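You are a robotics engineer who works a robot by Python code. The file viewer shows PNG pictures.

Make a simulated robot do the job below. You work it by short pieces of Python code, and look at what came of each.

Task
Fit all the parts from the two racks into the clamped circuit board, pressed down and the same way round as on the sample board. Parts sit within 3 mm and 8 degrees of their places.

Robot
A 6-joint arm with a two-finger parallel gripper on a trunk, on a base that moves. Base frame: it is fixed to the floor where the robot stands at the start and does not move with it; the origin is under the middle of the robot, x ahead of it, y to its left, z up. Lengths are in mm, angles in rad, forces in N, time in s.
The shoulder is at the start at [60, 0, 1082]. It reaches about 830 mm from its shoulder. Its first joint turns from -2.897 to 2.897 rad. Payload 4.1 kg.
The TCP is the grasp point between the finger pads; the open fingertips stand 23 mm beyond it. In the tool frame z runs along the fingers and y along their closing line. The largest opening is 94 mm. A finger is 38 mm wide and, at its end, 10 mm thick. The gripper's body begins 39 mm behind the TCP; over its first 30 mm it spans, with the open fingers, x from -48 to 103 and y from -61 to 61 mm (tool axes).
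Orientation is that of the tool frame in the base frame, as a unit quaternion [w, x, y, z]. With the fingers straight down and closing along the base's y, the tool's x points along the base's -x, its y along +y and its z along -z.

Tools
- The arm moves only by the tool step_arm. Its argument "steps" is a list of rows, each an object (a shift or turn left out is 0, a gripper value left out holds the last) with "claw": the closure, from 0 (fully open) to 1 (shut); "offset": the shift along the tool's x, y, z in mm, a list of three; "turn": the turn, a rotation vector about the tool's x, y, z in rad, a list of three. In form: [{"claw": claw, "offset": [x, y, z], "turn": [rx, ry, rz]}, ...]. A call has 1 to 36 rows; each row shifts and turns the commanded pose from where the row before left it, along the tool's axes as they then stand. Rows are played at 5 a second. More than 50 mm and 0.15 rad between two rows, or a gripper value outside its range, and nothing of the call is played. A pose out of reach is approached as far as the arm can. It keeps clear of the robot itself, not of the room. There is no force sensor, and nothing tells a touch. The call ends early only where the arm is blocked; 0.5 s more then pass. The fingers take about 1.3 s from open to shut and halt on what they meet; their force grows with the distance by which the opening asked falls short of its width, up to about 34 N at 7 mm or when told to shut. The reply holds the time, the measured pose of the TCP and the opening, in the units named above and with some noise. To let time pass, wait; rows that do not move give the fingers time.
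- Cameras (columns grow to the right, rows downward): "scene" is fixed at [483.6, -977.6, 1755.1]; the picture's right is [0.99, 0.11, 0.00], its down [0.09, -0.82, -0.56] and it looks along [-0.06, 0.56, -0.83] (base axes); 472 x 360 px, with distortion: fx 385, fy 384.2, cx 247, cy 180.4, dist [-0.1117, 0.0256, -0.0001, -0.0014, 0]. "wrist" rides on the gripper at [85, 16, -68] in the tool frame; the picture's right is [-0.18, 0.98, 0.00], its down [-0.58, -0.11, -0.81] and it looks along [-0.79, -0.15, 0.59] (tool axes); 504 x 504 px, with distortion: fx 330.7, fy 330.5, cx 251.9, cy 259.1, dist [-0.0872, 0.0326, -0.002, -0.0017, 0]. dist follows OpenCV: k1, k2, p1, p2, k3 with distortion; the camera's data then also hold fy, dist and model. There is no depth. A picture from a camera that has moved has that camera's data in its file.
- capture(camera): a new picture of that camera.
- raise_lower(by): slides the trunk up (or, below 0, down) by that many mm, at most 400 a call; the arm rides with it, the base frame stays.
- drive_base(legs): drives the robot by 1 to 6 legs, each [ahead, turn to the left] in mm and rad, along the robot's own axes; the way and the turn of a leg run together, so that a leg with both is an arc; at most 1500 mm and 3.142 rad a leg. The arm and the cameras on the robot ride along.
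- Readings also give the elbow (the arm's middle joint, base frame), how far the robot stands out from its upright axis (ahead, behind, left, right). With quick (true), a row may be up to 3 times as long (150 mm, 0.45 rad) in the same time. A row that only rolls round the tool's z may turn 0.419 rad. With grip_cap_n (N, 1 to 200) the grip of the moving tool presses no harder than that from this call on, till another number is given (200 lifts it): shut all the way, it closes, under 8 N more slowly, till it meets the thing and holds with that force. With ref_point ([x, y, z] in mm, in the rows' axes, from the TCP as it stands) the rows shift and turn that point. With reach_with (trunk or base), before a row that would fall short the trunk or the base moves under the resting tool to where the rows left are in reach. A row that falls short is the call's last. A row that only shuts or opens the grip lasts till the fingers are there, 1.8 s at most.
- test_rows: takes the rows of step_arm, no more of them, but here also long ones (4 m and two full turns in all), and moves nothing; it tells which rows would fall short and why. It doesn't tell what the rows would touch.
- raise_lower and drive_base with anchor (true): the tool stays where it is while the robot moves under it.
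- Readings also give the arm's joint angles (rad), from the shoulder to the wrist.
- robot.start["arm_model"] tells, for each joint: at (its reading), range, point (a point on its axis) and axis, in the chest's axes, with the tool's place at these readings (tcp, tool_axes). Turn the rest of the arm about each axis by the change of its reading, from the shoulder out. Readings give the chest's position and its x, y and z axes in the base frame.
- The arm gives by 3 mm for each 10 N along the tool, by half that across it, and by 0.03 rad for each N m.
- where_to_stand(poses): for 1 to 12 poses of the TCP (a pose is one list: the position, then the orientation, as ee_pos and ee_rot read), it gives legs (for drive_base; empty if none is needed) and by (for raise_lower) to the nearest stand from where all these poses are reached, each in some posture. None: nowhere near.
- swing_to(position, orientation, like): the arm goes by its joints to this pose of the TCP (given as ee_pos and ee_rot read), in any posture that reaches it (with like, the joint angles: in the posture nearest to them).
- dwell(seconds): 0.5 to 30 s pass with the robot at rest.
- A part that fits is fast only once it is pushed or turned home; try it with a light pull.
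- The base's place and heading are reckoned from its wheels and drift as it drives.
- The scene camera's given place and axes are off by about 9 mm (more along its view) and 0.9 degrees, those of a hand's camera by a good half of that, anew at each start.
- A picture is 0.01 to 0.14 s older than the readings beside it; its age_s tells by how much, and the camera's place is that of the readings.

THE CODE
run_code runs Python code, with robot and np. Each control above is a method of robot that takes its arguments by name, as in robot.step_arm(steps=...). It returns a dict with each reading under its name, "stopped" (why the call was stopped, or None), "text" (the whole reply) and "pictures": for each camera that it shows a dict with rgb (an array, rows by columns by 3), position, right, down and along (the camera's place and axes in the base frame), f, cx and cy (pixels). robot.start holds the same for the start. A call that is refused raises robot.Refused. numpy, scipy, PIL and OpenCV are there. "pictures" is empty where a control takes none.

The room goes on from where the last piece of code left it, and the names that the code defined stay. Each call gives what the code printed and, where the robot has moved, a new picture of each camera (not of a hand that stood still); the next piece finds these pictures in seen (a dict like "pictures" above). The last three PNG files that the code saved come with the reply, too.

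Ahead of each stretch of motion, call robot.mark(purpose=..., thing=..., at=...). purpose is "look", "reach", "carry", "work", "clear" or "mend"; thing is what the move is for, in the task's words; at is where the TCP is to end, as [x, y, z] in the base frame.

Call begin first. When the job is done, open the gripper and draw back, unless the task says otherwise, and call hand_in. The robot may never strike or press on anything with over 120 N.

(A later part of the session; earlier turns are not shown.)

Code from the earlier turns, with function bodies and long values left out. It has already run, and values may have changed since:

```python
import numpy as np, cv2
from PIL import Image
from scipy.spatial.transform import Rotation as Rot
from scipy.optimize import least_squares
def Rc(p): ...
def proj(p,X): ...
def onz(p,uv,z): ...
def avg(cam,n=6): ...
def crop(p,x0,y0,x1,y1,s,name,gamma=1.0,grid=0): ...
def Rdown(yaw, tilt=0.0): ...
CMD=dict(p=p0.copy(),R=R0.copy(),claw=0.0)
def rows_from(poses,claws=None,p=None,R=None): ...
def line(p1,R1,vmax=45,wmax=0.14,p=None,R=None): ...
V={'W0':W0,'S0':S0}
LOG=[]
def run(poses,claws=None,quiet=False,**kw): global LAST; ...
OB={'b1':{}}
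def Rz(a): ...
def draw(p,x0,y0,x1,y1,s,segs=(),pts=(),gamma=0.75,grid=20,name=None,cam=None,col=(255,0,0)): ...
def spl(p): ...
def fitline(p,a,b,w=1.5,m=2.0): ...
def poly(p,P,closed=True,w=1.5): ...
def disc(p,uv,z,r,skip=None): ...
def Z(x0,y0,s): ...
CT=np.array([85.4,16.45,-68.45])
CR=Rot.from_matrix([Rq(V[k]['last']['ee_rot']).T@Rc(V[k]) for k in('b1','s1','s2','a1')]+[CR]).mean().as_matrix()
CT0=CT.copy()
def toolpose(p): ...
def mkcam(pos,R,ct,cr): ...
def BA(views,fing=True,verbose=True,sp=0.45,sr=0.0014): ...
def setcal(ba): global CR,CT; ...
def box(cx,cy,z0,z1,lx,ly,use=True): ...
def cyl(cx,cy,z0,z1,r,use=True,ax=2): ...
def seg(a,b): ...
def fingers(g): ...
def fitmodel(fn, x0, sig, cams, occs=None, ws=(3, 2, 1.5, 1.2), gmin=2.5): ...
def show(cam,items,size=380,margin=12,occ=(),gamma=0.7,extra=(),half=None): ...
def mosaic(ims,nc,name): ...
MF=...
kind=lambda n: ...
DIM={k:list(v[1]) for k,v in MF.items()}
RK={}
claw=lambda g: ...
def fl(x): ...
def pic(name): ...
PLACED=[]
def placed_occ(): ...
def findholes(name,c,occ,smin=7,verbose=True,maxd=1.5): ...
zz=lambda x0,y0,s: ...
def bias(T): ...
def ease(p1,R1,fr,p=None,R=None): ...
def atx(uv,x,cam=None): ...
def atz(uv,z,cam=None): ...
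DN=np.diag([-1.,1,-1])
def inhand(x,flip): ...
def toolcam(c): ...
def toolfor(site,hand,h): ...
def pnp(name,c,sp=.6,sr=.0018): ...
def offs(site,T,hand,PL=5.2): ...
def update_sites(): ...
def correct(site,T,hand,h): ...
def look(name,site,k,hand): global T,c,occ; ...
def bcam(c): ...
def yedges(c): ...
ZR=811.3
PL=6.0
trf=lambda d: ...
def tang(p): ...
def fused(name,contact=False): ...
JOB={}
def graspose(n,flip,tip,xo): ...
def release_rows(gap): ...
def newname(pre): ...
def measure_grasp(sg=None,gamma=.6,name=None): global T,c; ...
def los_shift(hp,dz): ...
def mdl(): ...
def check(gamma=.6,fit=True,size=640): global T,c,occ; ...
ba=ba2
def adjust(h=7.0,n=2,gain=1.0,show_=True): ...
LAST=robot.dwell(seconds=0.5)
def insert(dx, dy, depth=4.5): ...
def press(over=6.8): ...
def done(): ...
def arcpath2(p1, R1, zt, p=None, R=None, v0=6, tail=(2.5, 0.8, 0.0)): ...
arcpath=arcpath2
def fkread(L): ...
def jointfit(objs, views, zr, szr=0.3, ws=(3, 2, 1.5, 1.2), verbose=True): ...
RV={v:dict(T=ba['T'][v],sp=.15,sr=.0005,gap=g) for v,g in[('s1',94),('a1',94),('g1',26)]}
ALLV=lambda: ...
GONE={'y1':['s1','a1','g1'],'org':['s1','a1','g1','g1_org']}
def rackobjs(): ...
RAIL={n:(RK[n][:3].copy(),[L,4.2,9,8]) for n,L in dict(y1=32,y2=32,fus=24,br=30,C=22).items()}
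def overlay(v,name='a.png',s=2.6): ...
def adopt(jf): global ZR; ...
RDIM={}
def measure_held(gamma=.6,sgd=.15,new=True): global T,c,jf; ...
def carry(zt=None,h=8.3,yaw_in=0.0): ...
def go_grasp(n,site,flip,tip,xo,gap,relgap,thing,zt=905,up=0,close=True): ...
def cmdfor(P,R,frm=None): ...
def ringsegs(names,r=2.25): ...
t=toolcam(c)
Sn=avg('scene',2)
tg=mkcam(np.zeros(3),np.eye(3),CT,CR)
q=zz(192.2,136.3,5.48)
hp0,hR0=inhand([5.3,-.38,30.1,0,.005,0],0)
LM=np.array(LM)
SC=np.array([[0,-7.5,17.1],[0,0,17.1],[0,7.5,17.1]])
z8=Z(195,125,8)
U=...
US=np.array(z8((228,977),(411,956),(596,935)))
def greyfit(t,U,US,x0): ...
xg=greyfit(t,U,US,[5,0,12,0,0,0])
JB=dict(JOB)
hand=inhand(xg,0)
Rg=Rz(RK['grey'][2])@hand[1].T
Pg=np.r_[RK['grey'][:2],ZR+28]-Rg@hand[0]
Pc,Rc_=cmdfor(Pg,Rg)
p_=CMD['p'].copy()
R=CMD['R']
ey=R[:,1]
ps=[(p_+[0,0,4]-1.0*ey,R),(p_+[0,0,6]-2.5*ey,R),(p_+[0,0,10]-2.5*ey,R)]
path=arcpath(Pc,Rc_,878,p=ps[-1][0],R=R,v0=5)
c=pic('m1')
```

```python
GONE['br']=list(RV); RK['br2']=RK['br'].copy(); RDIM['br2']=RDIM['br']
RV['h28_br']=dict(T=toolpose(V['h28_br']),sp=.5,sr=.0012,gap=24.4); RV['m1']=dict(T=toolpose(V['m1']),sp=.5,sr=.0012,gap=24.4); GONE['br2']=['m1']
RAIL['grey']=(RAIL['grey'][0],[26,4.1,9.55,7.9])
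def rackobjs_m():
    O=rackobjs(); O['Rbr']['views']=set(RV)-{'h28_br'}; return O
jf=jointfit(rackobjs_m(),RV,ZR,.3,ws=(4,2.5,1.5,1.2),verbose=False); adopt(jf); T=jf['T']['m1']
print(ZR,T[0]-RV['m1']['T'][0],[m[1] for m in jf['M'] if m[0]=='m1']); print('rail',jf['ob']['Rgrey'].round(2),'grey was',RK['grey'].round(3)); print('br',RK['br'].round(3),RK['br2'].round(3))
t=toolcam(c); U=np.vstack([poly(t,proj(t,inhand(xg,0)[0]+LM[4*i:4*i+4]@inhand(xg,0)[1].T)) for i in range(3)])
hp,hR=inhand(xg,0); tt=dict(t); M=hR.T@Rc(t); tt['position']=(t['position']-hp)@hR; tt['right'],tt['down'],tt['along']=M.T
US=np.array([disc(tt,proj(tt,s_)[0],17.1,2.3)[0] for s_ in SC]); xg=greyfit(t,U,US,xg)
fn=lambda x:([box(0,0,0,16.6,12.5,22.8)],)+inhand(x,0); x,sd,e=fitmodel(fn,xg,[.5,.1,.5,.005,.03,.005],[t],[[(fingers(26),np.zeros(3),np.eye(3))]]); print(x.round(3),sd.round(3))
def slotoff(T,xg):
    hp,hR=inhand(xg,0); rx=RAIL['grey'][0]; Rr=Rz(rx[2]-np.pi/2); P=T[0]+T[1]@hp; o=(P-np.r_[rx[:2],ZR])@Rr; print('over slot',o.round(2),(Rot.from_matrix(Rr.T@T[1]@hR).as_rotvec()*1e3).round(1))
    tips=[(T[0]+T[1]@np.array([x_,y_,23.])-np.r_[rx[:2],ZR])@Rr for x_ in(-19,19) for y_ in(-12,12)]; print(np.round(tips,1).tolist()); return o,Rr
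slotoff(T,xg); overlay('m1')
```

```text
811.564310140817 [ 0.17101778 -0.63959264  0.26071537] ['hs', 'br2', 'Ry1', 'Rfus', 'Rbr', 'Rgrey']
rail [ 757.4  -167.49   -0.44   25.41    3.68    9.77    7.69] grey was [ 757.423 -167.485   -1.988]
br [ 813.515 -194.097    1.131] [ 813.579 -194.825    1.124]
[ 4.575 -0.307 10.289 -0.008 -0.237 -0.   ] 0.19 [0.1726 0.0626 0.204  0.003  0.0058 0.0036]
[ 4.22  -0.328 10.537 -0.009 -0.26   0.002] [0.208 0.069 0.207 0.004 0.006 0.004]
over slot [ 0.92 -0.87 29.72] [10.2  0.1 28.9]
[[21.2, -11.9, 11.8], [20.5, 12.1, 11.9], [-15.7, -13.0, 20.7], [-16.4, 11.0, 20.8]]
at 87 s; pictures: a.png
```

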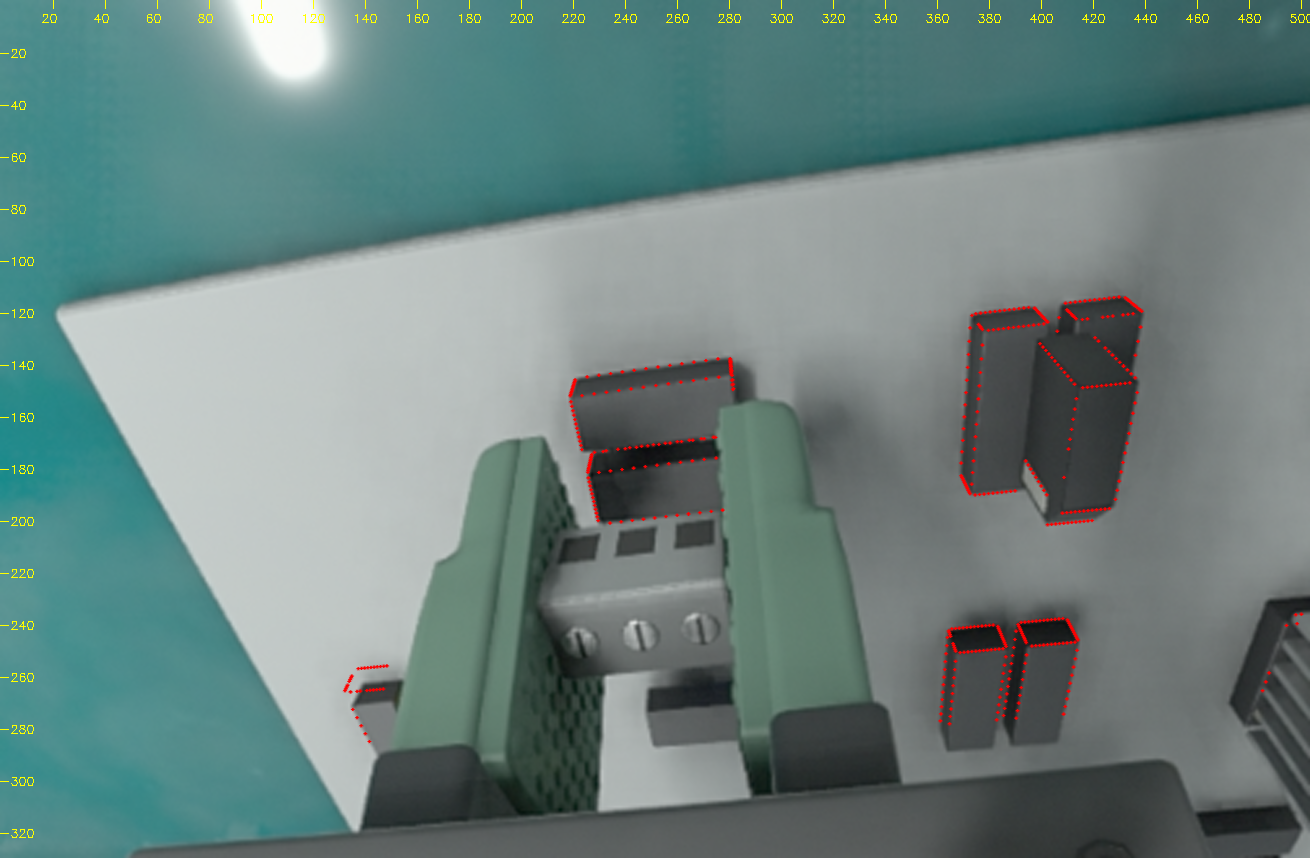

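```python
xg=np.array([4.4,-.32,10.4,-.004,-.248,0.])
def slotcmd(T,h):
    hp,hR=inhand(xg,0); rx=RAIL['grey'][0]; R=Rz(rx[2]-np.pi/2)@hR.T; P=np.r_[rx[:2],ZR+h]-R@hp; return CMD['p']+P-T[0],R@T[1].T@CMD['R']
P,R=slotcmd(T,16.7); r=run(ease(P,R,[.3,.65,.9,1]))
c=pic('m2'); RV['m2']=dict(T=toolpose(V['m2']),sp=.5,sr=.0012,gap=24.4); GONE['br2'].append('m2')
for n in('y1','y2','fus','br'): RAIL[n]=(np.r_[RK[n][:2],RAIL[n][0][2]],[26,3.8,9.7,7.8])
jf=jointfit(rackobjs_m(),RV,ZR,.3,ws=(4,2.5,1.5,1.2),verbose=False); adopt(jf); T=jf['T']['m2']
print(ZR,T[0]-RV['m2']['T'][0],[m[1] for m in jf['M'] if m[0]=='m2']); print({n:x.round(1).tolist() for n,x in jf['ob'].items() if n[0]=='R'})
slotoff(T,xg); overlay('m2',s=2.2)
```

```text
t 87.8 stop None pos [755.2, -172.6, 837.7] err [-0.6 -1.8  4.3] [-0.0027 -0.0074  0.0054] gap 22.9 q [0.197, 0.867, 0.0, 1.627, 0.396, 0.674, 1.312] chest [220.2, -18.9, 1081.7]
m2 tool-cmd [-0.7 -1.3  5. ] [-0.4 -6.9  6.2]
811.5500477407655 [-0.08229899 -1.03500802  0.19769047] ['br2', 'Ry1', 'Rfus', 'Rbr', 'Rgrey']
{'Ry1': [674.9, -196.7, -2.0, 27.6, 4.1, 9.5, 7.5], 'Ry2': [869.5, -220.7, -2.0, 27.5, 3.9, 9.7, 7.6], 'Rfus': [786.8, -250.0, -2.0, 27.6, 4.0, 9.6, 7.5], 'Rbr': [813.4, -194.0, 1.1, 27.6, 4.1, 9.6, 7.6], 'RC': [760.2, -305.8, 1.1, 27.6, 4.1, 9.6, 7.5], 'Rorg': [816.2, -332.5, -0.4, 25.7, 4.1, 9.6, 7.4], 'Rgrey': [757.4, -167.5, -0.4, 25.4, 3.7, 9.8, 7.6]}
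over slot [-0.58 -0.13 18.04] [ 2.5 -3.7  5. ]
[[19.1, -11.7, 0.2], [19.0, 12.3, 0.1], [-17.7, -11.9, 9.4], [-17.9, 12.1, 9.3]]
at 88 s; pictures: scene, wrist, a.png
```

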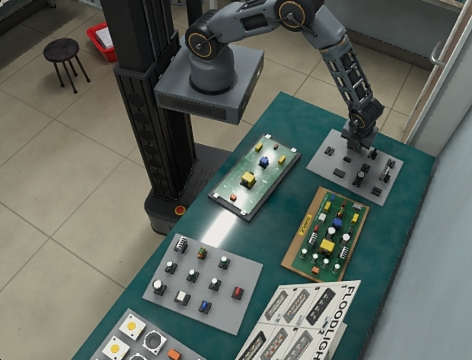

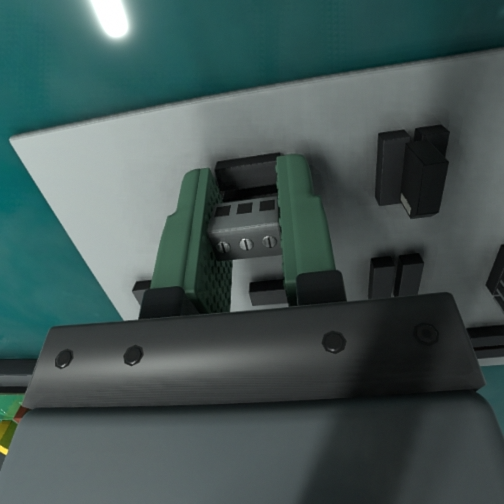

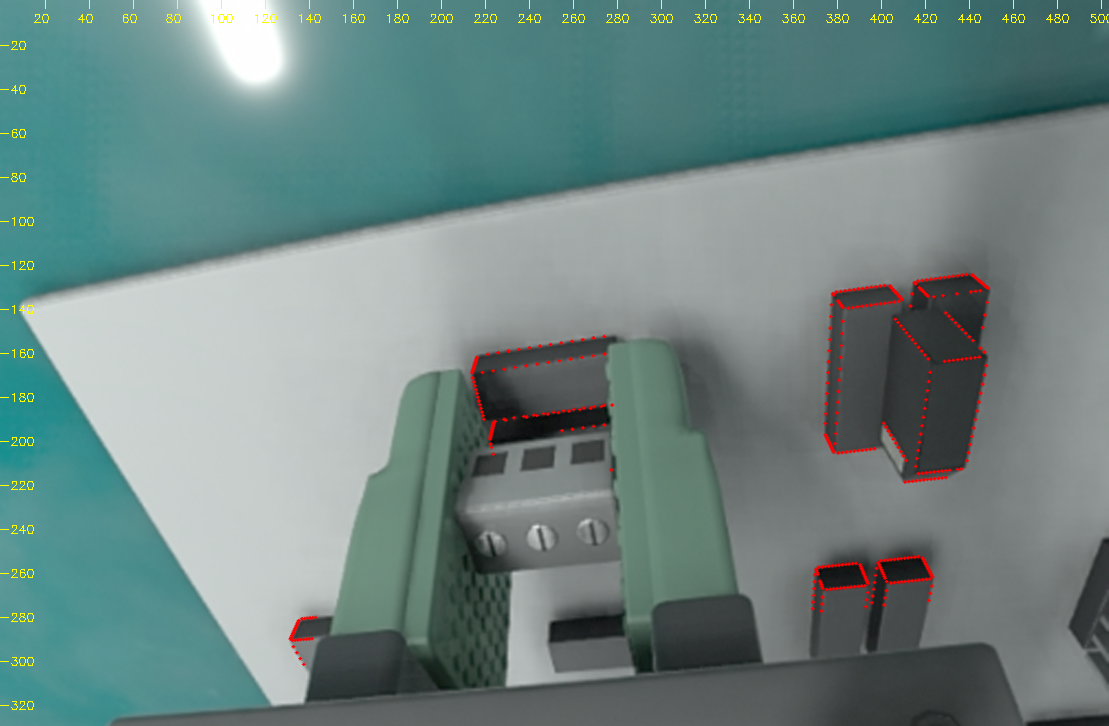

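```python
Rr=Rz(RAIL['grey'][0][2]-np.pi/2); p_=CMD['p'].copy()
r=run([(p_+Rr@np.array(d),CMD['R']) for d in[(.25,0,-.4),(.45,0,-.9)]])
c=pic('m3'); RV['m3']=dict(T=toolpose(V['m3']),sp=.5,sr=.0012,gap=24.4); GONE['br2'].append('m3')
jf=jointfit(rackobjs_m(),RV,ZR,.3,ws=(2.5,1.5,1.2),verbose=False); adopt(jf); T=jf['T']['m3']; print(T[0]-CMD['p'])
slotoff(T,xg)
```

```text
t 88.5 stop None pos [755.8, -173.4, 837.6] err [ 0.2 -2.1  5.1] [-0.0017 -0.0094  0.008 ] gap 22.9 q [0.199, 0.867, 0.0, 1.627, 0.398, 0.674, 1.309] chest [220.1, -18.8, 1081.7]
m3 tool-cmd [-0.2 -1.5  5.7] [ 0.2 -8.5  7.9]
[-0.6412359  -2.39738679  6.00871954]
over slot [-0.12  0.06 17.99] [ 3.9 -2.6  5.6]
[[19.6, -11.5, 0.1], [19.4, 12.5, 0.1], [-17.3, -11.7, 9.3], [-17.4, 12.3, 9.3]]
at 89 s; pictures: scene, wrist
```

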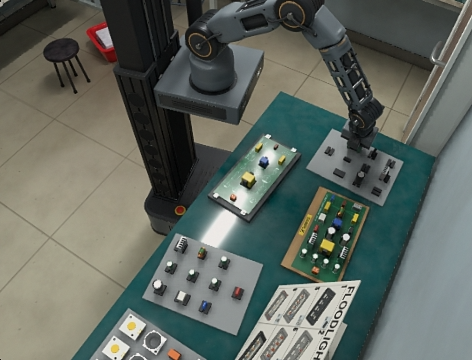

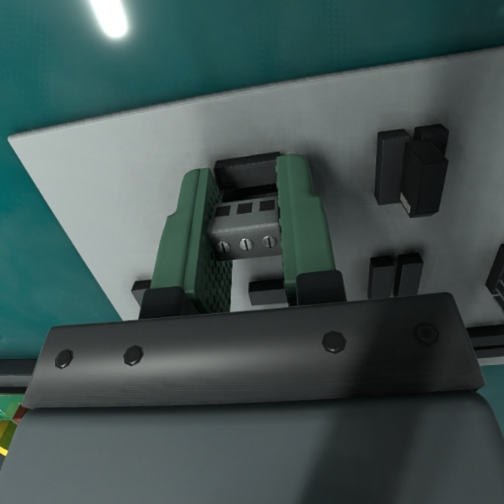

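```python
r=run([(CMD['p'],CMD['R'])],[claw(32)])
c=pic('m4'); draw(c,190,140,310,270,6,name='a.png',gamma=.5,grid=20)
```

```text
t 89.6 stop None pos [755.6, -172.1, 835.8] err [-0.  -0.8  3.3] [ 0.0017 -0.0019  0.    ] gap 31.5 q [0.199, 0.874, 0.0, 1.62, 0.394, 0.677, 1.321] chest [220.5, -19.0, 1081.6]
m4 tool-cmd [-0.2 -1.1  3. ] [ 2.1 -0.9  0.1]
at 90 s; pictures: scene, wrist, a.png
```

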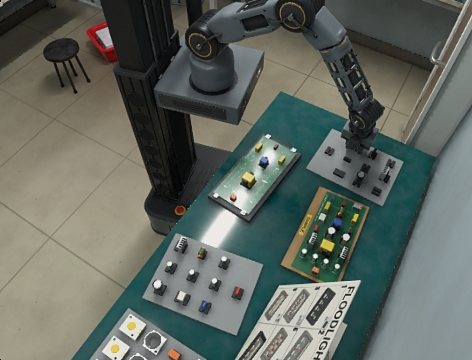

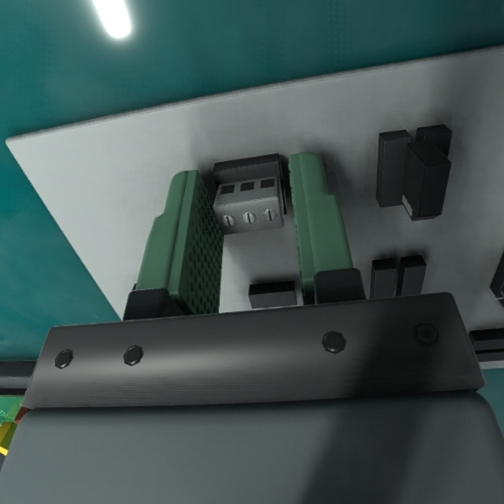

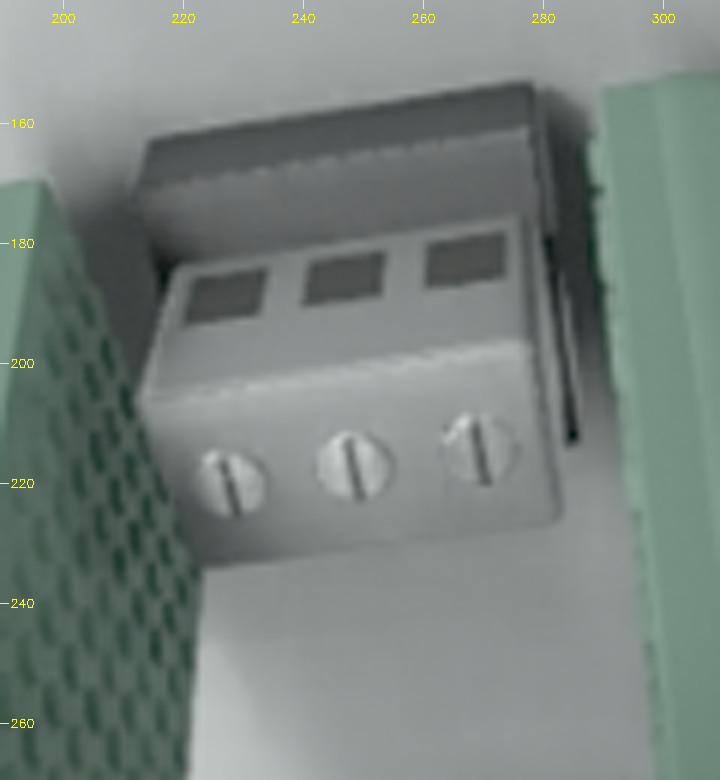

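```python
RV['m4']=dict(T=toolpose(V['m4']),sp=.5,sr=.0012,gap=32); GONE['br2'].append('m4')
RK['grey2']=np.r_[RAIL['grey'][0][:2],-2.01]; RDIM['grey2']=RDIM['grey']; GONE['grey2']=['m4']
_ro=rackobjs
def rackobjs():
    O=_ro()
    if 'h28_br' in RV and 'Rbr' in O: O['Rbr']['views']=set(RV)-{'h28_br'}
    return O
jf=jointfit(rackobjs(),RV,ZR,.3,ws=(3,2,1.2),verbose=False); adopt(jf); print(RK['grey2'],RDIM['grey2'],RK['br2'])
JOB.clear(); JOB.update(n='grey2',site='grey',flip=0,tip=7,xo=5,k='grey',thing='grey terminal block')
G,R=graspose('grey2',0,7,5); P,Rc_=cmdfor(G,R)
ps=line(P,Rc_,wmax=.09); ps=ps+[ps[-1],ps[-1]]
robot.mark(purpose='mend',thing='grey terminal block',at=fl(G))
r=run(ps,[None]*(len(ps)-1)+[1.0])
def measure_held(gamma=.6,sgd=.15,new=True):
    global c,T,jf
    J=JOB; n,k,flip=J['n'],J['k'],J['flip']
    if new:
        J['hname']=newname('h'); c=pic(J['hname']); GONE.setdefault(n,list(RV)); RV[J['hname']]=dict(T=toolpose(V[J['hname']]),sp=.5,sr=.0012,gap=c['gap']+1.5)
        for m in STILL:
            if m!=n: GONE[m].append(J['hname'])
        if n in STILL: STILL.remove(n)
    name=J['hname']; O=rackobjs()
    jf=jointfit(O,RV,ZR,.3,ws=(2.5,1.5,1.2),verbose=False); adopt(jf); T=jf['T'][name]; c.update(jf['cam'][name]); c['T']=T
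    print('ZR',round(ZR,2),'tool-cmd',(T[0]-CMD['p']).round(2),'read corr',(T[0]-RV[name]['T'][0]).round(2),[m[1] for m in jf['M'] if m[0]==name],'gap',c['gap'])
    t=toolcam(c); oc=[(fingers(c['gap']+3.0),np.zeros(3),np.eye(3))]; d0=np.array(RDIM[n]); x=RK[n]
    hp=(np.r_[x[:2],ZR]-T[0])@T[1]; rv=Rot.from_matrix(T[1].T@Rz(x[2])@(DN@Rz(np.pi*flip)).T).as_rotvec(); print('before closing',hp.round(2),(rv*1e3).round(1))
    fn=lambda x:(MF[k][0](x[6:]),)+inhand(x,flip); rnd=k in('c','C')
    x,sd,e=fitmodel(fn,np.r_[hp[0],-.2,hp[2],0,rv[1],rv[2] if rnd else 0,d0],np.r_[1,.5,.05,.003,.002,.005,np.full(len(d0),sgd)],[t],[oc])
    print('held',x[:3].round(2),(x[3:6]*1e3).round(1),'dims',x[6:].round(2),sd[:2].round(2),e)
    J.update(hp=x[:3].copy(),rv=x[3:6].copy(),dims=list(x[6:]))
    Image.fromarray(show(t,[fn(x)],520,22,oc,gamma)).save('a.png')
STILL=['br2']
measure_held(sgd=.25)
t=toolcam(c); hp,hR=inhand(np.r_[JOB['hp'],JOB['rv']],0); zt=JOB['hp'][2]-17.2
print([onz(t,disc(t,proj(t,hp+hR@s_)[0],zt,2.3)[0],zt)[0].round(2) for s_ in SC])
```

```text
[ 757.82707194 -167.82407224   -2.02072176] [np.float64(12.548623324460234), np.float64(23.485214283632907), np.float64(16.626921461937414)] [ 813.69510791 -194.61568485    1.12686915]
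t 91.6 stop None pos [755.0, -171.8, 841.9] err [-0.3 -1.8  3. ] [ 0.0019 -0.0023  0.0028] gap 22.0 q [0.112, 0.85, 0.0, 1.62, 0.0, 0.67, 1.73] chest [220.4, -19.0, 1081.7]
h29_grey2 tool-cmd [-0.4 -1.5  3.9] [ 3.5 -4.   3. ]
ZR 811.46 tool-cmd [-0.82 -2.22  3.91] read corr [-0.45 -0.7  -0.  ] ['hs', 'br2', 'Ry1', 'Rfus', 'Rbr', 'Rgrey'] gap 22.0
before closing [ 3.44  1.25 31.35] [-0.7  0.1 32.4]
held [ 3.51 -0.79 31.35] [ 0.2  0.2 -1. ] dims [12.29 23.39 16.64] [0.15 0.09] 0.44
[array([ 4.44, -7.9 , 14.15]), array([ 5.27, -0.38, 14.15]), array([ 4.32,  6.39, 14.15])]
at 92 s; pictures: scene, wrist, a.png
```

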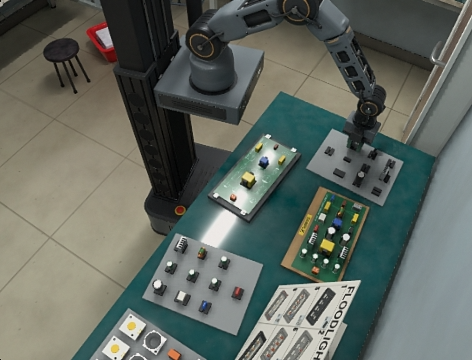

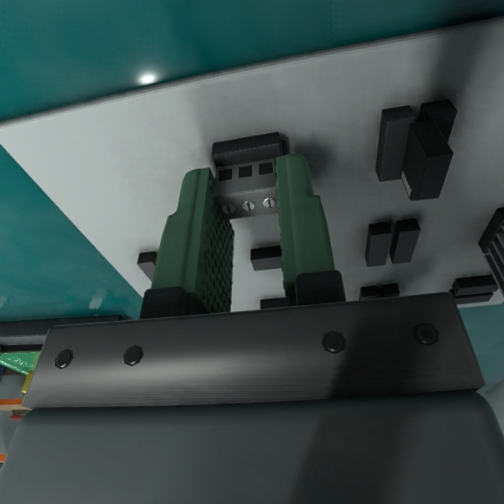

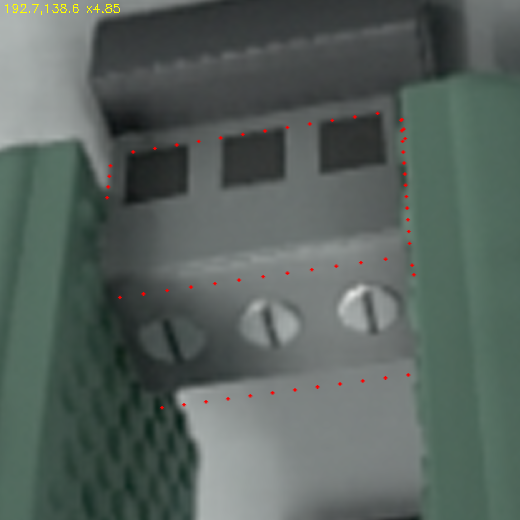

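```python
q=zz(192.7,138.6,4.85)
U=np.vstack([poly(t,q(*P)) for P in[((128,153),(188,144),(188,195),(125,203)),((222,138),(284,129),(285,180),(222,188)),((319,122),(383,113),(386,163),(320,172))]])
US=np.array(q((171,339),(269,323),(369,308)))
def res(x):
    hp,hR=inhand([x[0],x[1],31.2,0,x[2],0],0); return np.r_[(proj(t,hp+LM@hR.T)-U).ravel(),(proj(t,hp+SC@hR.T)-US).ravel(),x[2]/.004*.2]
f=least_squares(res,[5,-.4,0]); print(f.x,np.sqrt(np.mean(f.fun**2)))
JOB['hp']=np.array([f.x[0],f.x[1]+.1,31.2]); JOB['rv']=np.array([0,f.x[2],0]); JOB['dims']=[12.4,22.9,16.5]
carry(zt=885)
draw(c,205,130,305,185,8,segs=ringsegs(['grey.0','grey.1','grey.2']),name='b.png',grid=10)
```

```text
[ 5.27518102 -0.42213916 -0.00296175] 0.30353867621737995
12 rows
t 94.3 stop None pos [536.0, -241.5, 862.2] err [-0.6 -3.2  1.6] [ 0.0015 -0.0044  0.0016] gap 22.0 q [0.508, 0.487, 0.0, 2.29, 0.007, 0.365, 1.365] chest [220.6, -19.2, 1081.5]
p30_grey2 tool-cmd [-0.8 -2.5  1.9] [ 2.8 -4.5  2. ]
hand fit - assumed [ 0.01 -0.01 -0.  ] [ 0.1 -0.5  0.6] [0.08 0.07] 0.5
pnp n 2 [-0.09  0.32 -0.01] [ 0.1  0.  -0.2] rms px 0.01
grey origin off [ 0.51 -0.17  8.76] tips off [ 0.51 -0.17  2.76] rot mrad [ 0.5  0.1 -0.2]
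bias [-0.93 -2.18  1.86] [ 2.9 -4.5  1.8]
at 94 s; pictures: scene, wrist, a.png, b.png
```

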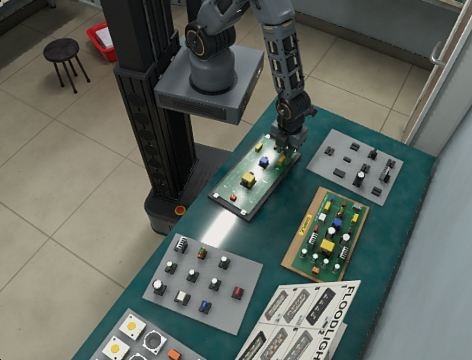

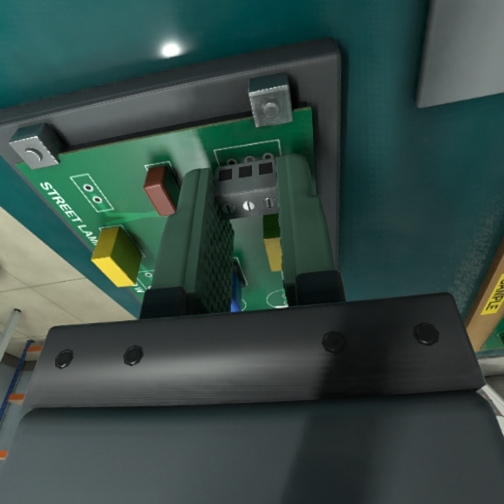

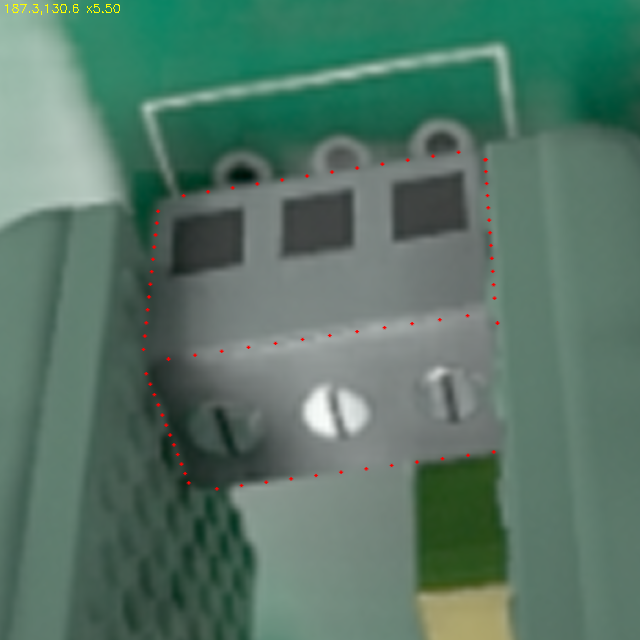

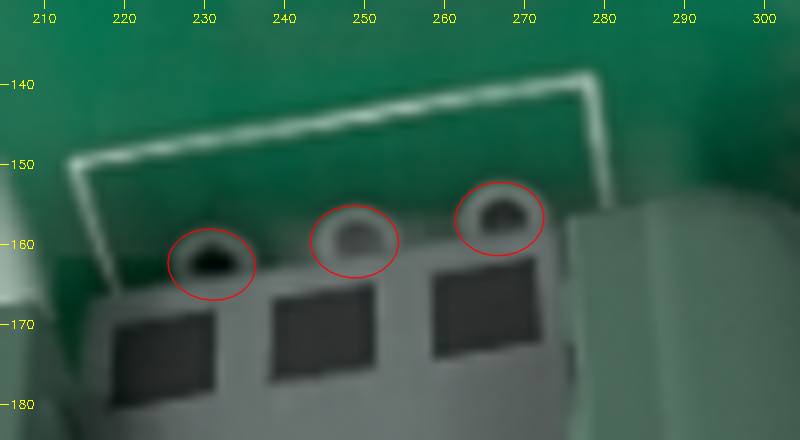

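```python
def insert_press(dx,dy):
    insert(dx,dy)
    if JOB['off'][0][2]<4.5: press()
    else: print('NOT IN')
insert_press(-0.3,0.05)
```

```text
t 95.8 stop None pos [536.1, -239.6, 855.6] err [-0.6 -1.5  2.2] [-0.0002 -0.0054  0.0016] gap 22.0 q [0.508, 0.51, 0.0, 2.286, 0.007, 0.346, 1.365] chest [220.4, -19.0, 1081.7]
p31_grey2 tool-cmd [-0.7 -1.8  1.8] [ 1.2 -6.   0.8]
hand fit - assumed [-0.04  0.05  0.  ] [ 0.7 -0.9  0.2] [0.08 0.07] 0.47
pnp n 2 [-0.21 -0.31  0.37] [0.  0.3 0.3] rms px 0.02
grey origin off [ 0.15 -0.1   1.85] tips off [ 0.15 -0.08 -4.15] rot mrad [ 2.4 -0.8 -1. ]
bias [-0.92 -2.08  2.21] [ 1.2 -5.7  1. ]
t 96.4 stop None pos [536.2, -241.8, 853.8] err [-0.5 -3.7  8.1] [ 0.0018 -0.0089  0.0016] gap 22.0 q [0.508, 0.518, 0.0, 2.285, 0.01, 0.337, 1.361] chest [220.3, -18.1, 1082.5]
p32_grey2 tool-cmd [-0.6 -2.8  8.3] [ 1.6 -9.   1.9]
hand fit - assumed [ 0.96  0.11 -0.  ] [0.5 2.7 0.1] [0.09 0.07] 0.52
pnp n 2 [-0.11  0.53 -0.06] [ 0.1  0.  -0.3] rms px 0.02
grey origin off [0.15 0.23 0.23] tips off [ 0.14  0.26 -5.77] rot mrad [ 5.   1.2 -0.4]
bias [-0.73 -2.25  8.22] [ 1.7 -9.   1.6]
at 96 s; pictures: scene, wrist, a.png
```

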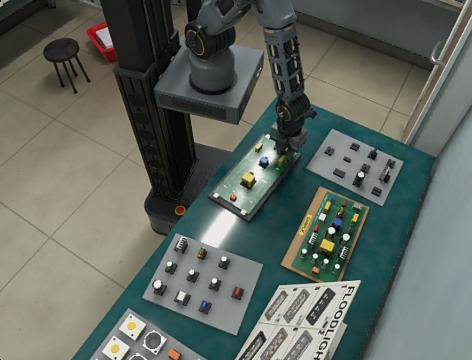

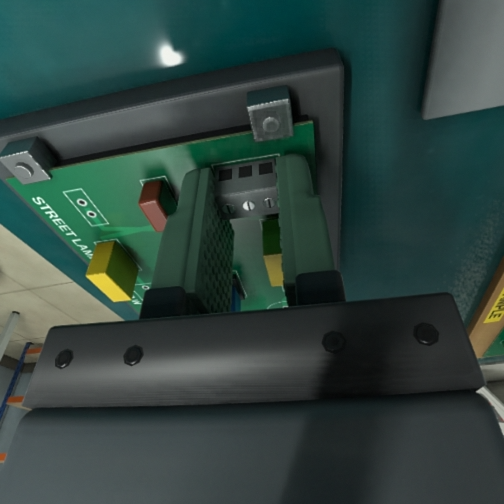

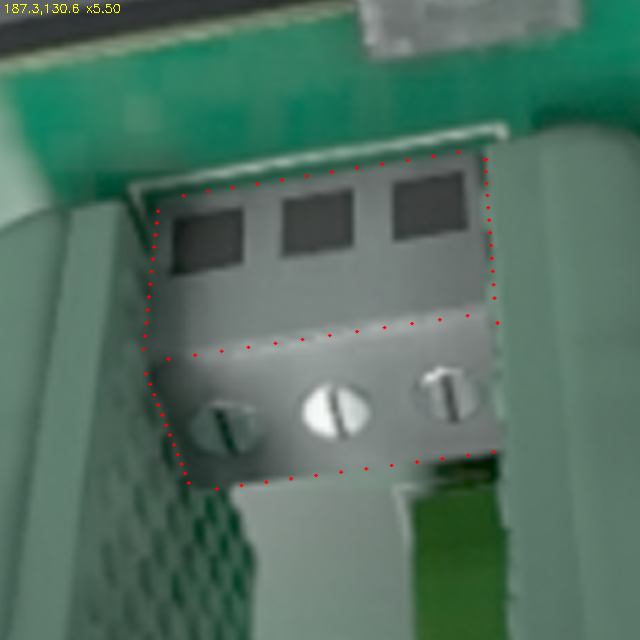

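```python
def release(gap):
    b=(T[0]-CMD['p'])[2]-1.9; p=CMD['p']+[0,0,max(b,0)]
    robot.mark(purpose='clear',thing=JOB['thing'],at=fl(T[0]))
    r=run([(p,CMD['R']),(p,CMD['R'])],[None,claw(gap)])
    if r['finger_gap']<gap-1.5:
        print('fingers late'); global LAST; LAST=robot.dwell(seconds=0.5); print(LAST['finger_gap']); assert LAST['finger_gap']>gap-1.5
    done()
release(29)
c=pic('r1'); draw(c,190,130,310,230,5,name='a.png',gamma=.6,grid=20)
```

```text
t 97.3 stop None pos [537.0, -241.0, 854.6] err [ 0.3 -2.9  2.5] [ 0.0008 -0.0071  0.0016] gap 29.3 q [0.51, 0.513, 0.0, 2.285, 0.01, 0.34, 1.36] chest [220.1, -19.6, 1082.7]
placed ['y2', 'org', 'tr', 'blu', 'y1', 'fus', 'grey']
r1 tool-cmd [-0.3 -2.9  2.6] [ 1.  -7.4  2.1]
at 97 s; pictures: scene, wrist, a.png
```

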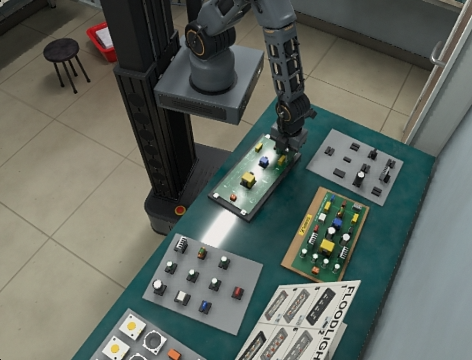

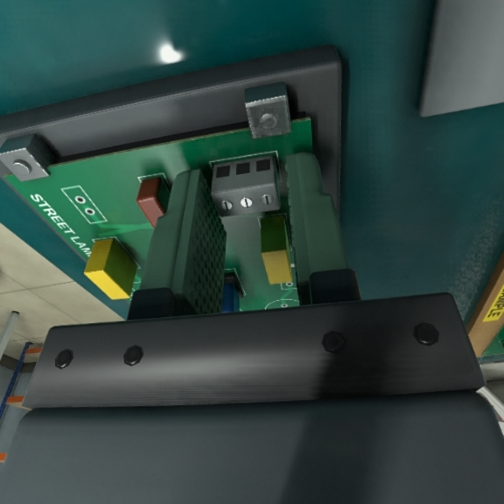

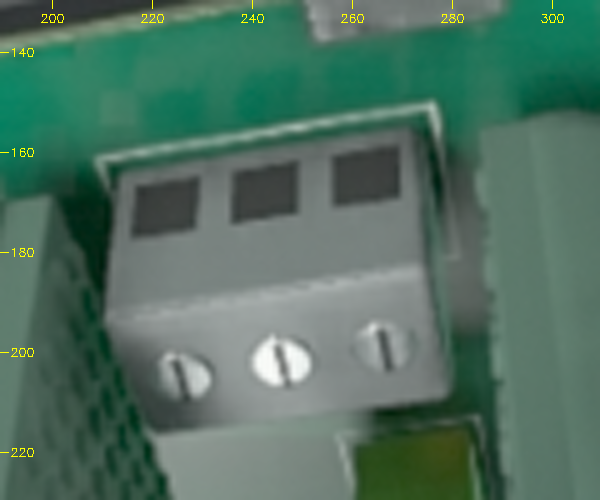

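```python
def go_grasp(n,site,flip,tip,xo,gap,thing,zt=895,up=0,close=True,purpose='reach'):
    JOB.clear(); JOB.update(n=n,site=site,flip=flip,tip=tip,xo=xo,k=kind(n),thing=thing)
    G,R=graspose(n,flip,tip,xo); P,Rc_=cmdfor(G+[0,0,up],R)
    path=arcpath(P,Rc_,zt,v0=6); cl=[None]*len(path); i=[i for i,(q,_) in enumerate(path) if q[2]>min(zt-8,max(z[0][2] for z in path)-1)][0]+3
    assert i<=len(path)-6,(i,len(path)); cl[i]=claw(gap)
    if close: path=path+[path[-1]]; cl=cl+[1.0]
    t=robot.test_rows(steps=rows_from(path))['text']; assert t.startswith('every'),t
    robot.mark(purpose=purpose,thing=thing,at=fl(G)); print(len(path),'rows, opening set at',i)
    return run(path,cl)
r=go_grasp('br2','br',1,6,3,21,'bridge rectifier',zt=892)
measure_held(sgd=.15,gamma=.45)
```

```text
14 rows, opening set at 4
t 100.7 stop None pos [810.8, -196.5, 839.7] err [-1.2 -1.9  2.3] [-0.0032 -0.0055 -0.0026] gap 6.8 q [0.122, 1.012, 0.0, 1.293, -0.003, 0.834, 1.721] chest [220.1, -19.6, 1082.8]
h33_br2 tool-cmd [-0.8 -1.9  3.1] [-1.  -5.1 -1.8]
ZR 811.44 tool-cmd [-0.5  -2.11  3.36] read corr [ 0.34 -0.21  0.28] ['hs', 'Ry1', 'Ry2', 'Rbr', 'Rgrey'] gap 6.8
before closing [ 3.26  0.81 29.32] [ 1.1  3.1 -3.4]
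held [ 3.33 -0.54 29.31] [ 0.1  3.  -0.7] dims [23.74  8.01 18.73  4.51] [0.18 0.22] 0.42
at 101 s; pictures: scene, wrist, a.png
```

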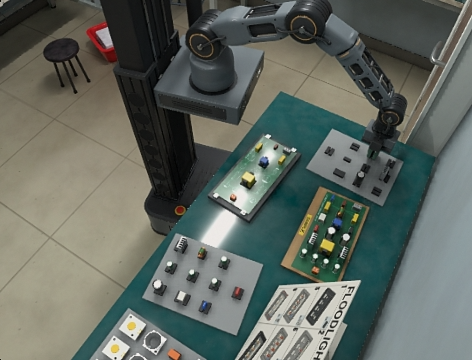

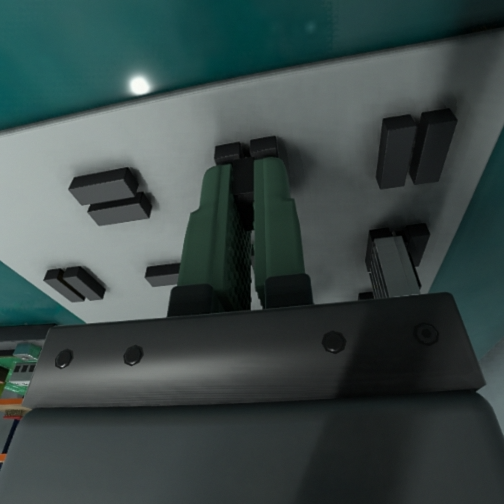

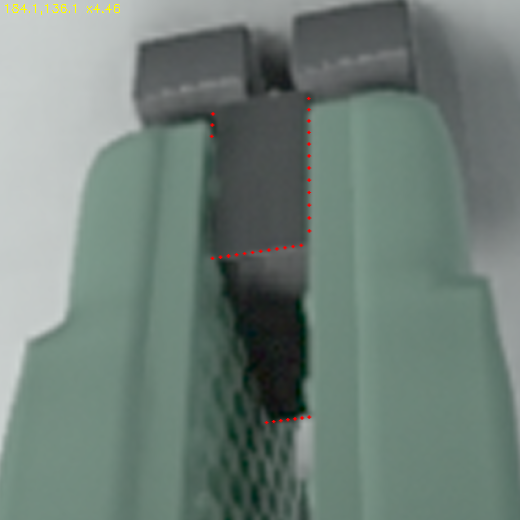

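```python
t=toolcam(c); print(atz((245.5,156.1),35.3,t)); A,B=fitline(t,(239,158.7),(248,157.3)); print(atz((A+B)/2,29.3,t))
JOB['hp'][1]=-0.3
MF['br']=(lambda d:[box(d[3]/2,0,0,d[2],d[0]-d[3],d[1]),box(-d[0]/2+d[3]/2,0,0,d[2]-d[3],d[3],d[1],False),seg((-d[0]/2,-d[1]/2,d[2]-d[3]),(-d[0]/2,d[1]/2,d[2]-d[3]))],None)
carry(zt=900)
```

```text
[11.18212358 -0.34240429 35.3       ]
[15.31753806 -0.20740698 29.3       ]
29 rows
t 106.8 stop None pos [508.8, -307.4, 860.4] err [-0.9 -3.6  1.6] [ 0.006  -0.0041 -0.0039] gap 6.8 q [0.698, 0.541, 0.0, 2.185, 0.01, 0.417, -1.965] chest [220.1, -19.8, 1082.8]
p34_br2 tool-cmd [-0.4 -3.2  1.4] [ 5.4 -4.  -4.2]
hand fit - assumed [-0.08 -0.21  0.  ] [-0.1 -1.7 -0.1] [0.11 0.18] 0.42
pnp n 6 [-2.02 -2.07 -0.13] [ 0.   0.1 -0.5] rms px 0.07
br origin off [ 3.92 -0.26  8.21] tips off [ 3.9  -0.27  2.21] rot mrad [-1.3  2.1 -6.7]
bias [-2.38 -5.26  1.27] [ 5.4 -3.8 -4.7]
at 107 s; pictures: scene, wrist, a.png
```

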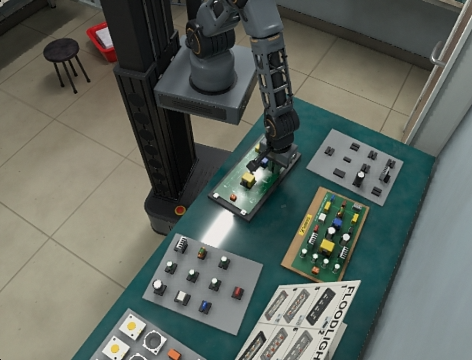

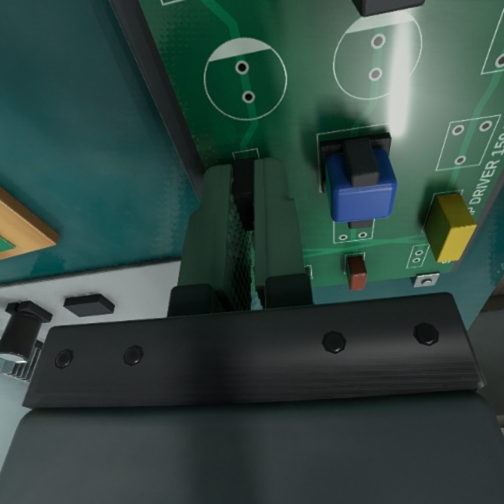

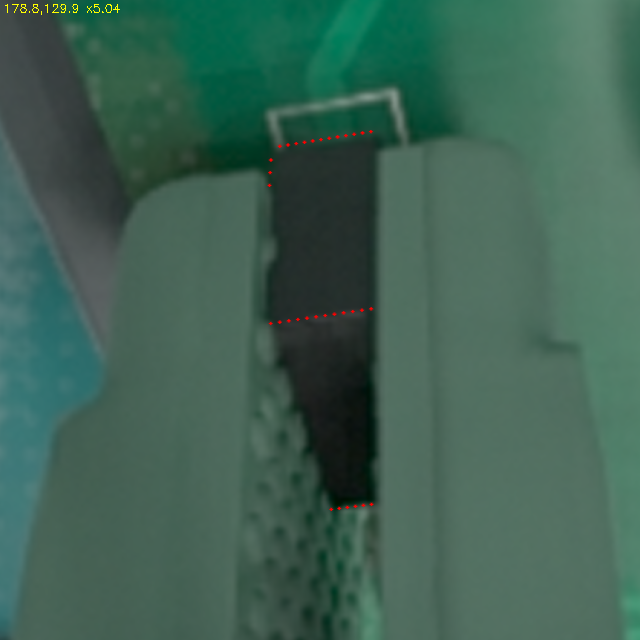

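```python
pn=[k for k in V if k.startswith('p34')][0]
hand=inhand(JOB['HX'],1); occ=[(fingers(c['gap']+1.5),)+T,(mdl(),T[0]+T[1]@hand[0],T[1]@hand[1])]+placed_occ()
OB[pn]={}; findholes(pn,c,occ)
import inspect
BAV=['b1','s1','s2','a1','g1','p1','p7','p2_org','p9_tr','p13_blu','p17_y2',pn]
src_ok=True
old=dict(CT=CT.copy(),CR=CR.copy(),ba=ba)
_lsq=least_squares
ba2=BA(BAV,sp=.55)
print(ba2['ct']-CT, Rot.from_matrix(ba2['cr']@CR.T).as_rotvec()*1e3)
ba3=BA(BAV,fing=False,sp=.55,verbose=False); print('no fingers',ba3['ct']-CT0)
```

```text
11 holes, median shift [-0. -0.  0.] ['C1.0', 'C1.1', 'C2.0', 'C2.1', 'rel.0', 'rel.1', 'rel.2', 'tor.1', 'tor.3', 'var.0', 'var.1']
cost 32.4 n 556 283
he [ 4.5168  1.0667 -4.217   0.0022 -0.0051  0.006 ] sd [0.2956 0.2143 0.5101 0.0008 0.0008 0.0013]
fg [ 18.6346  23.0322 -28.6631  47.469 ] sd [0.2378 0.2979 0.5969 0.2125]
board [ 454.1264 -317.6927  823.6952   -2.0578    0.        0.0001] sd [0.3353 0.3182 0.5275 0.0017 0.0007 0.0007]
samp [ 679.0015 -494.6411  809.0893   -1.9297] sd [0.4114 0.51   0.6683 0.002 ]
size [263.9972 124.3044] sd [0.5407 0.3207]
st0 [-0.8187 -0.2151  0.2566 -0.0001 -0.0002  0.0001] sd [0.696  0.6497 0.4382 0.0009 0.0009 0.0016]
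b1 [-0.01 -0.    0.22] [-0.3 -0.5  0. ] rms 0.1 {}
s1 [ 0.25  0.12 -0.31] [ 0.8 -0.1 -0. ] rms 0.16 {}
s2 [ 0.36 -0.03  0.24] [ 0.2 -0.3 -0.1] rms 0.09 {}
a1 [-0.37 -0.16  0.17] [-0.4  0.5 -0.2] rms 0.27 {}
g1 [ 0.05  0.04 -0.07] [ 0.6  0.7 -0.2] rms 0.12 {}
p1 [-0.06 -0.09 -0.21] [0.1 0.4 0.4] rms 0.06 {}
p7 [ 0.29 -0.52 -0.15] [-0.2 -0.3  0.3] rms 0.04 {}
p2_org [ 0.51 -0.05  0.06] [-0.1 -0.3 -0.2] rms 0.04 {}
p9_tr [-0.49  0.72 -0.1 ] [-0.4 -0.4 -0.3] rms 0.03 {}
p13_blu [0.26 0.17 0.2 ] [0.3 0.  0.3] rms 0.04 {}
p17_y2 [-0.29  0.17 -0.08] [ 0.6  0.3 -0.4] rms 0.04 {}
p34_br2 [-0.52 -0.35  0.04] [-0.1 -0.2  0.1] rms 0.03 {}
{'Ln': array([0.3, 0. ]), 'Lf': array([ 0.2, -0.2]), 'Rn': array([-0.7,  0.4]), 'Rf': array([-0.1,  0.5]), 'Lu': array([-1.1, -0.4]), 'Ru': array([ 0.2, -0.2])}
[ 1.00378504  0.17892091 -1.02013416] [ 0.10454244 -0.18030751 -0.30602495]
no fingers [ 4.61418136  1.17095168 -2.61089528]
at 107 s; pictures: none, as the robot has not moved
```

```python
dCT=ba2['ct']-CT; dR=ba2['cr']@CR.T; JOB['HX'][:3]=ba2['ct']+dR@(JOB['HX'][:3]-CT); print(JOB['HX'])
ba=ba2; setcal(ba); update_sites(); Rb=ba['Rb']; tcm=mkcam(np.zeros(3),np.eye(3),CT,CR)
sh=Rdown(-2.0)@dCT; ZR+=sh[2]
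for n in RK: RK[n]=RK[n]+[sh[0],sh[1],0]
for n in RAIL: RAIL[n]=(RAIL[n][0]+[sh[0],sh[1],0],RAIL[n][1])
for v in('s1','a1','g1'): RV[v]['T']=ba['T'][v]
T=ba['T'][pn]; print('bias',bias(T)[0]); o=offs('br',T,inhand(JOB['HX'],1),PL)[0]
def shift(dx,dy,dz=-1.0,dyaw=0):
    p=CMD['p'].copy(); R=CMD['R']; n=max(2,int(np.ceil(np.hypot(dx,dy)/1.0)))
    run([(p+ba['Rb']@np.array([dx,dy,dz])*k/n,Rz(dyaw*k/n)@R) for k in range(1,n+1)]); check()
shift(-o[0]+0.7,-o[1]*.6,-0.7,0.005)
```

```text
[ 4.31235825 -0.1054393  28.27561506  0.          0.00296632  0.        ]
bias [-0.87549425 -3.53726944  1.44689707]
br origin off [ 4.   -0.31  8.28] tips off [ 3.99 -0.31  2.28] rot mrad [-0.9  2.  -7.4]
t 107.7 stop None pos [510.5, -304.5, 860.6] err [-0.9 -3.5  2.5] [ 0.006  -0.004   0.0011] gap 6.8 q [0.691, 0.539, 0.0, 2.189, 0.01, 0.415, -1.967] chest [220.1, -19.6, 1082.8]
p35_br2 tool-cmd [-0.2 -3.7  3. ] [ 4.9 -3.9  0.4]
hand fit - assumed [-0.06  0.25  0.  ] [ 0.6 -1.6 -0.7] [0.11 0.09] 0.54
pnp n 11 [-1.14 -0.07 -0.98] [ 0.1 -0.5 -0.7] rms px 0.04
br origin off [ 1.17 -0.4   8.15] tips off [ 1.16 -0.4   2.15] rot mrad [-0.5  1.9  1.5]
bias [-1.38 -3.8   2.01] [ 5.  -4.4 -0.3]
at 108 s; pictures: scene, wrist, a.png
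```

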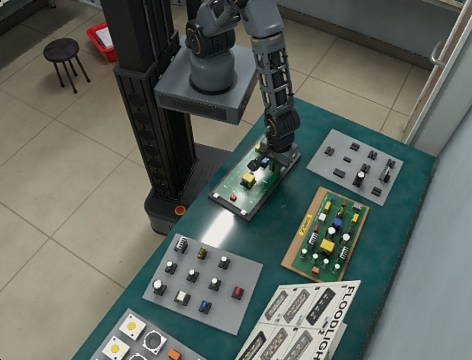

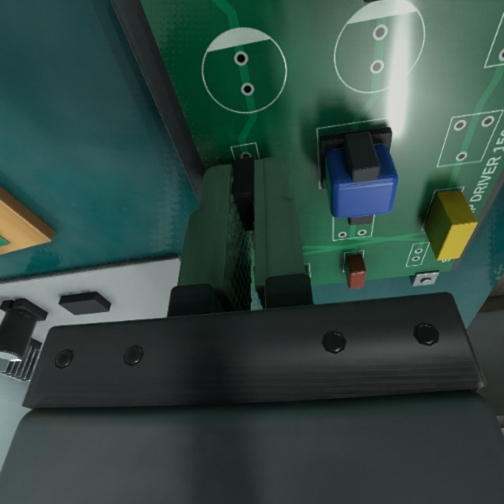

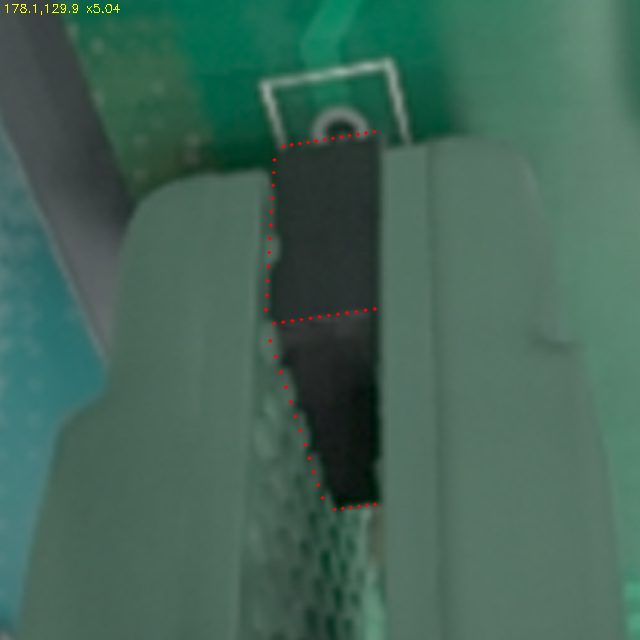

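```python
insert_press(-1.05,0.3)
```

```text
t 109.0 stop None pos [510.9, -302.7, 854.2] err [-1.3 -2.5  2.7] [ 0.006  -0.004   0.0011] gap 6.8 q [0.688, 0.559, 0.0, 2.187, 0.012, 0.4, -1.963] chest [220.0, -19.7, 1082.8]
p36_br2 tool-cmd [-0.1 -2.5  2.7] [ 5.2 -3.6  0. ]
hand fit - assumed [-0.21  0.22  0.01] [ 0.1 -2.  -0.4] [0.1  0.09] 0.53
pnp n 10 [-0.92 -0.93 -0.41] [-0.2 -0.5 -0.6] rms px 0.04
br origin off [-0.34  0.    1.81] tips off [-0.35  0.   -4.19] rot mrad [-0.7  1.7  1.2]
bias [-1.07 -3.44  2.33] [ 5.  -4.1 -0.6]
t 109.7 stop None pos [513.2, -302.8, 850.9] err [ 1.  -2.6  6.9] [ 0.0026 -0.0061  0.0011] gap 6.8 q [0.686, 0.567, 0.0, 2.185, 0.009, 0.389, -1.96] chest [219.3, -18.2, 1081.6]
p37_br2 tool-cmd [ 0.6 -2.6  7.6] [ 2.3 -5.  -0.1]
hand fit - assumed [ 0.58  0.39 -0.  ] [ 0.9  1.  -0.6] [0.08 0.08] 0.55
pnp n 10 [-1.57 -0.84 -0.09] [-0.8 -0.5 -0.5] rms px 0.05
br origin off [-0.29  0.14 -0.52] tips off [-0.29  0.15 -6.52] rot mrad [ 2.1 -0.7  1.2]
bias [-1.01 -3.45  7.47] [ 1.5 -5.6 -0.6]
at 110 s; pictures: scene, wrist, a.png
```

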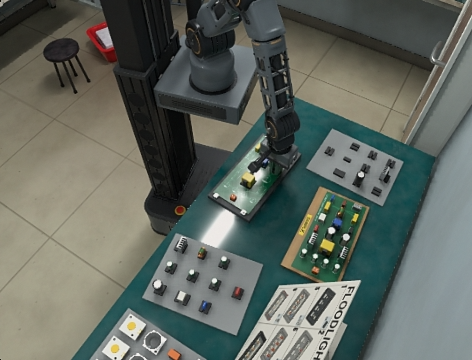

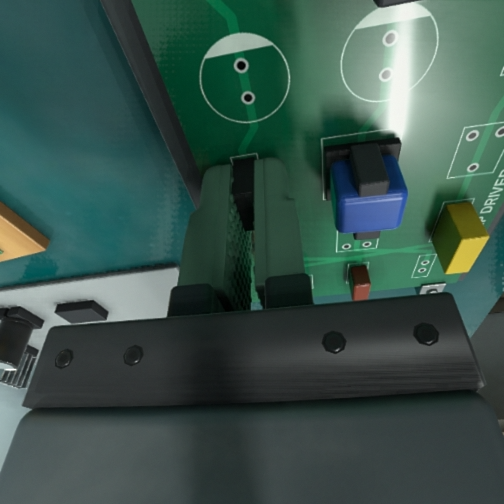

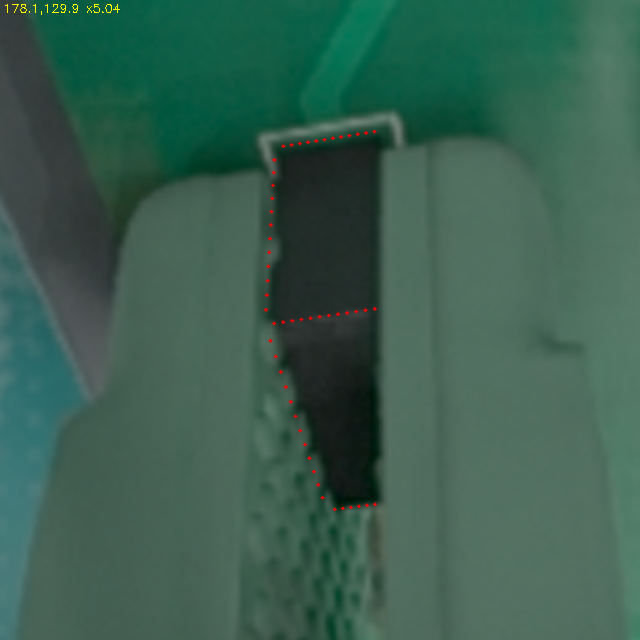

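```python
def capm(d):
    r,h,rd,w,x0=d; xs=np.sqrt(r*r-w*w/4)
    return [cyl(0,0,0,h,r,'nobot'),cyl(0,0,h,h+.2,rd,'top')]+[seg((xs+.3,s_*w/2,1.5),(xs+.3,s_*w/2,h-1.5)) for s_ in(-1,1)]+[seg((x0,s_*w/2,h+.2),(xs,s_*w/2,h+.2)) for s_ in(-1,1)]
MF['C']=(capm,None); MF['c']=(capm,None); DIM['C']=[12.2,36.7,9.05,10.5,8]; DIM['c']=[7.6,26,5.75,6.6,5]
jf=jointfit(rackobjs(),RV,ZR,.3,ws=(2.5,1.5,1.2),verbose=False); adopt(jf); print(ZR,jf['ob']['C'].round(3),jf['ob']['hs'].round(3))
mosaic([show(jf['cam'][v],[jf['item']['C']],380,6,gamma=.6) for v in('s1','a1','g1_org','g7_tr')],4,'a.png')
```

```text
812.390755384311 [ 760.706 -304.952    1.128   12.2     36.201    9.064   10.242    7.997] [ 839.735 -273.798    1.155   30.926   13.377   33.857]
at 110 s; pictures: a.png
```

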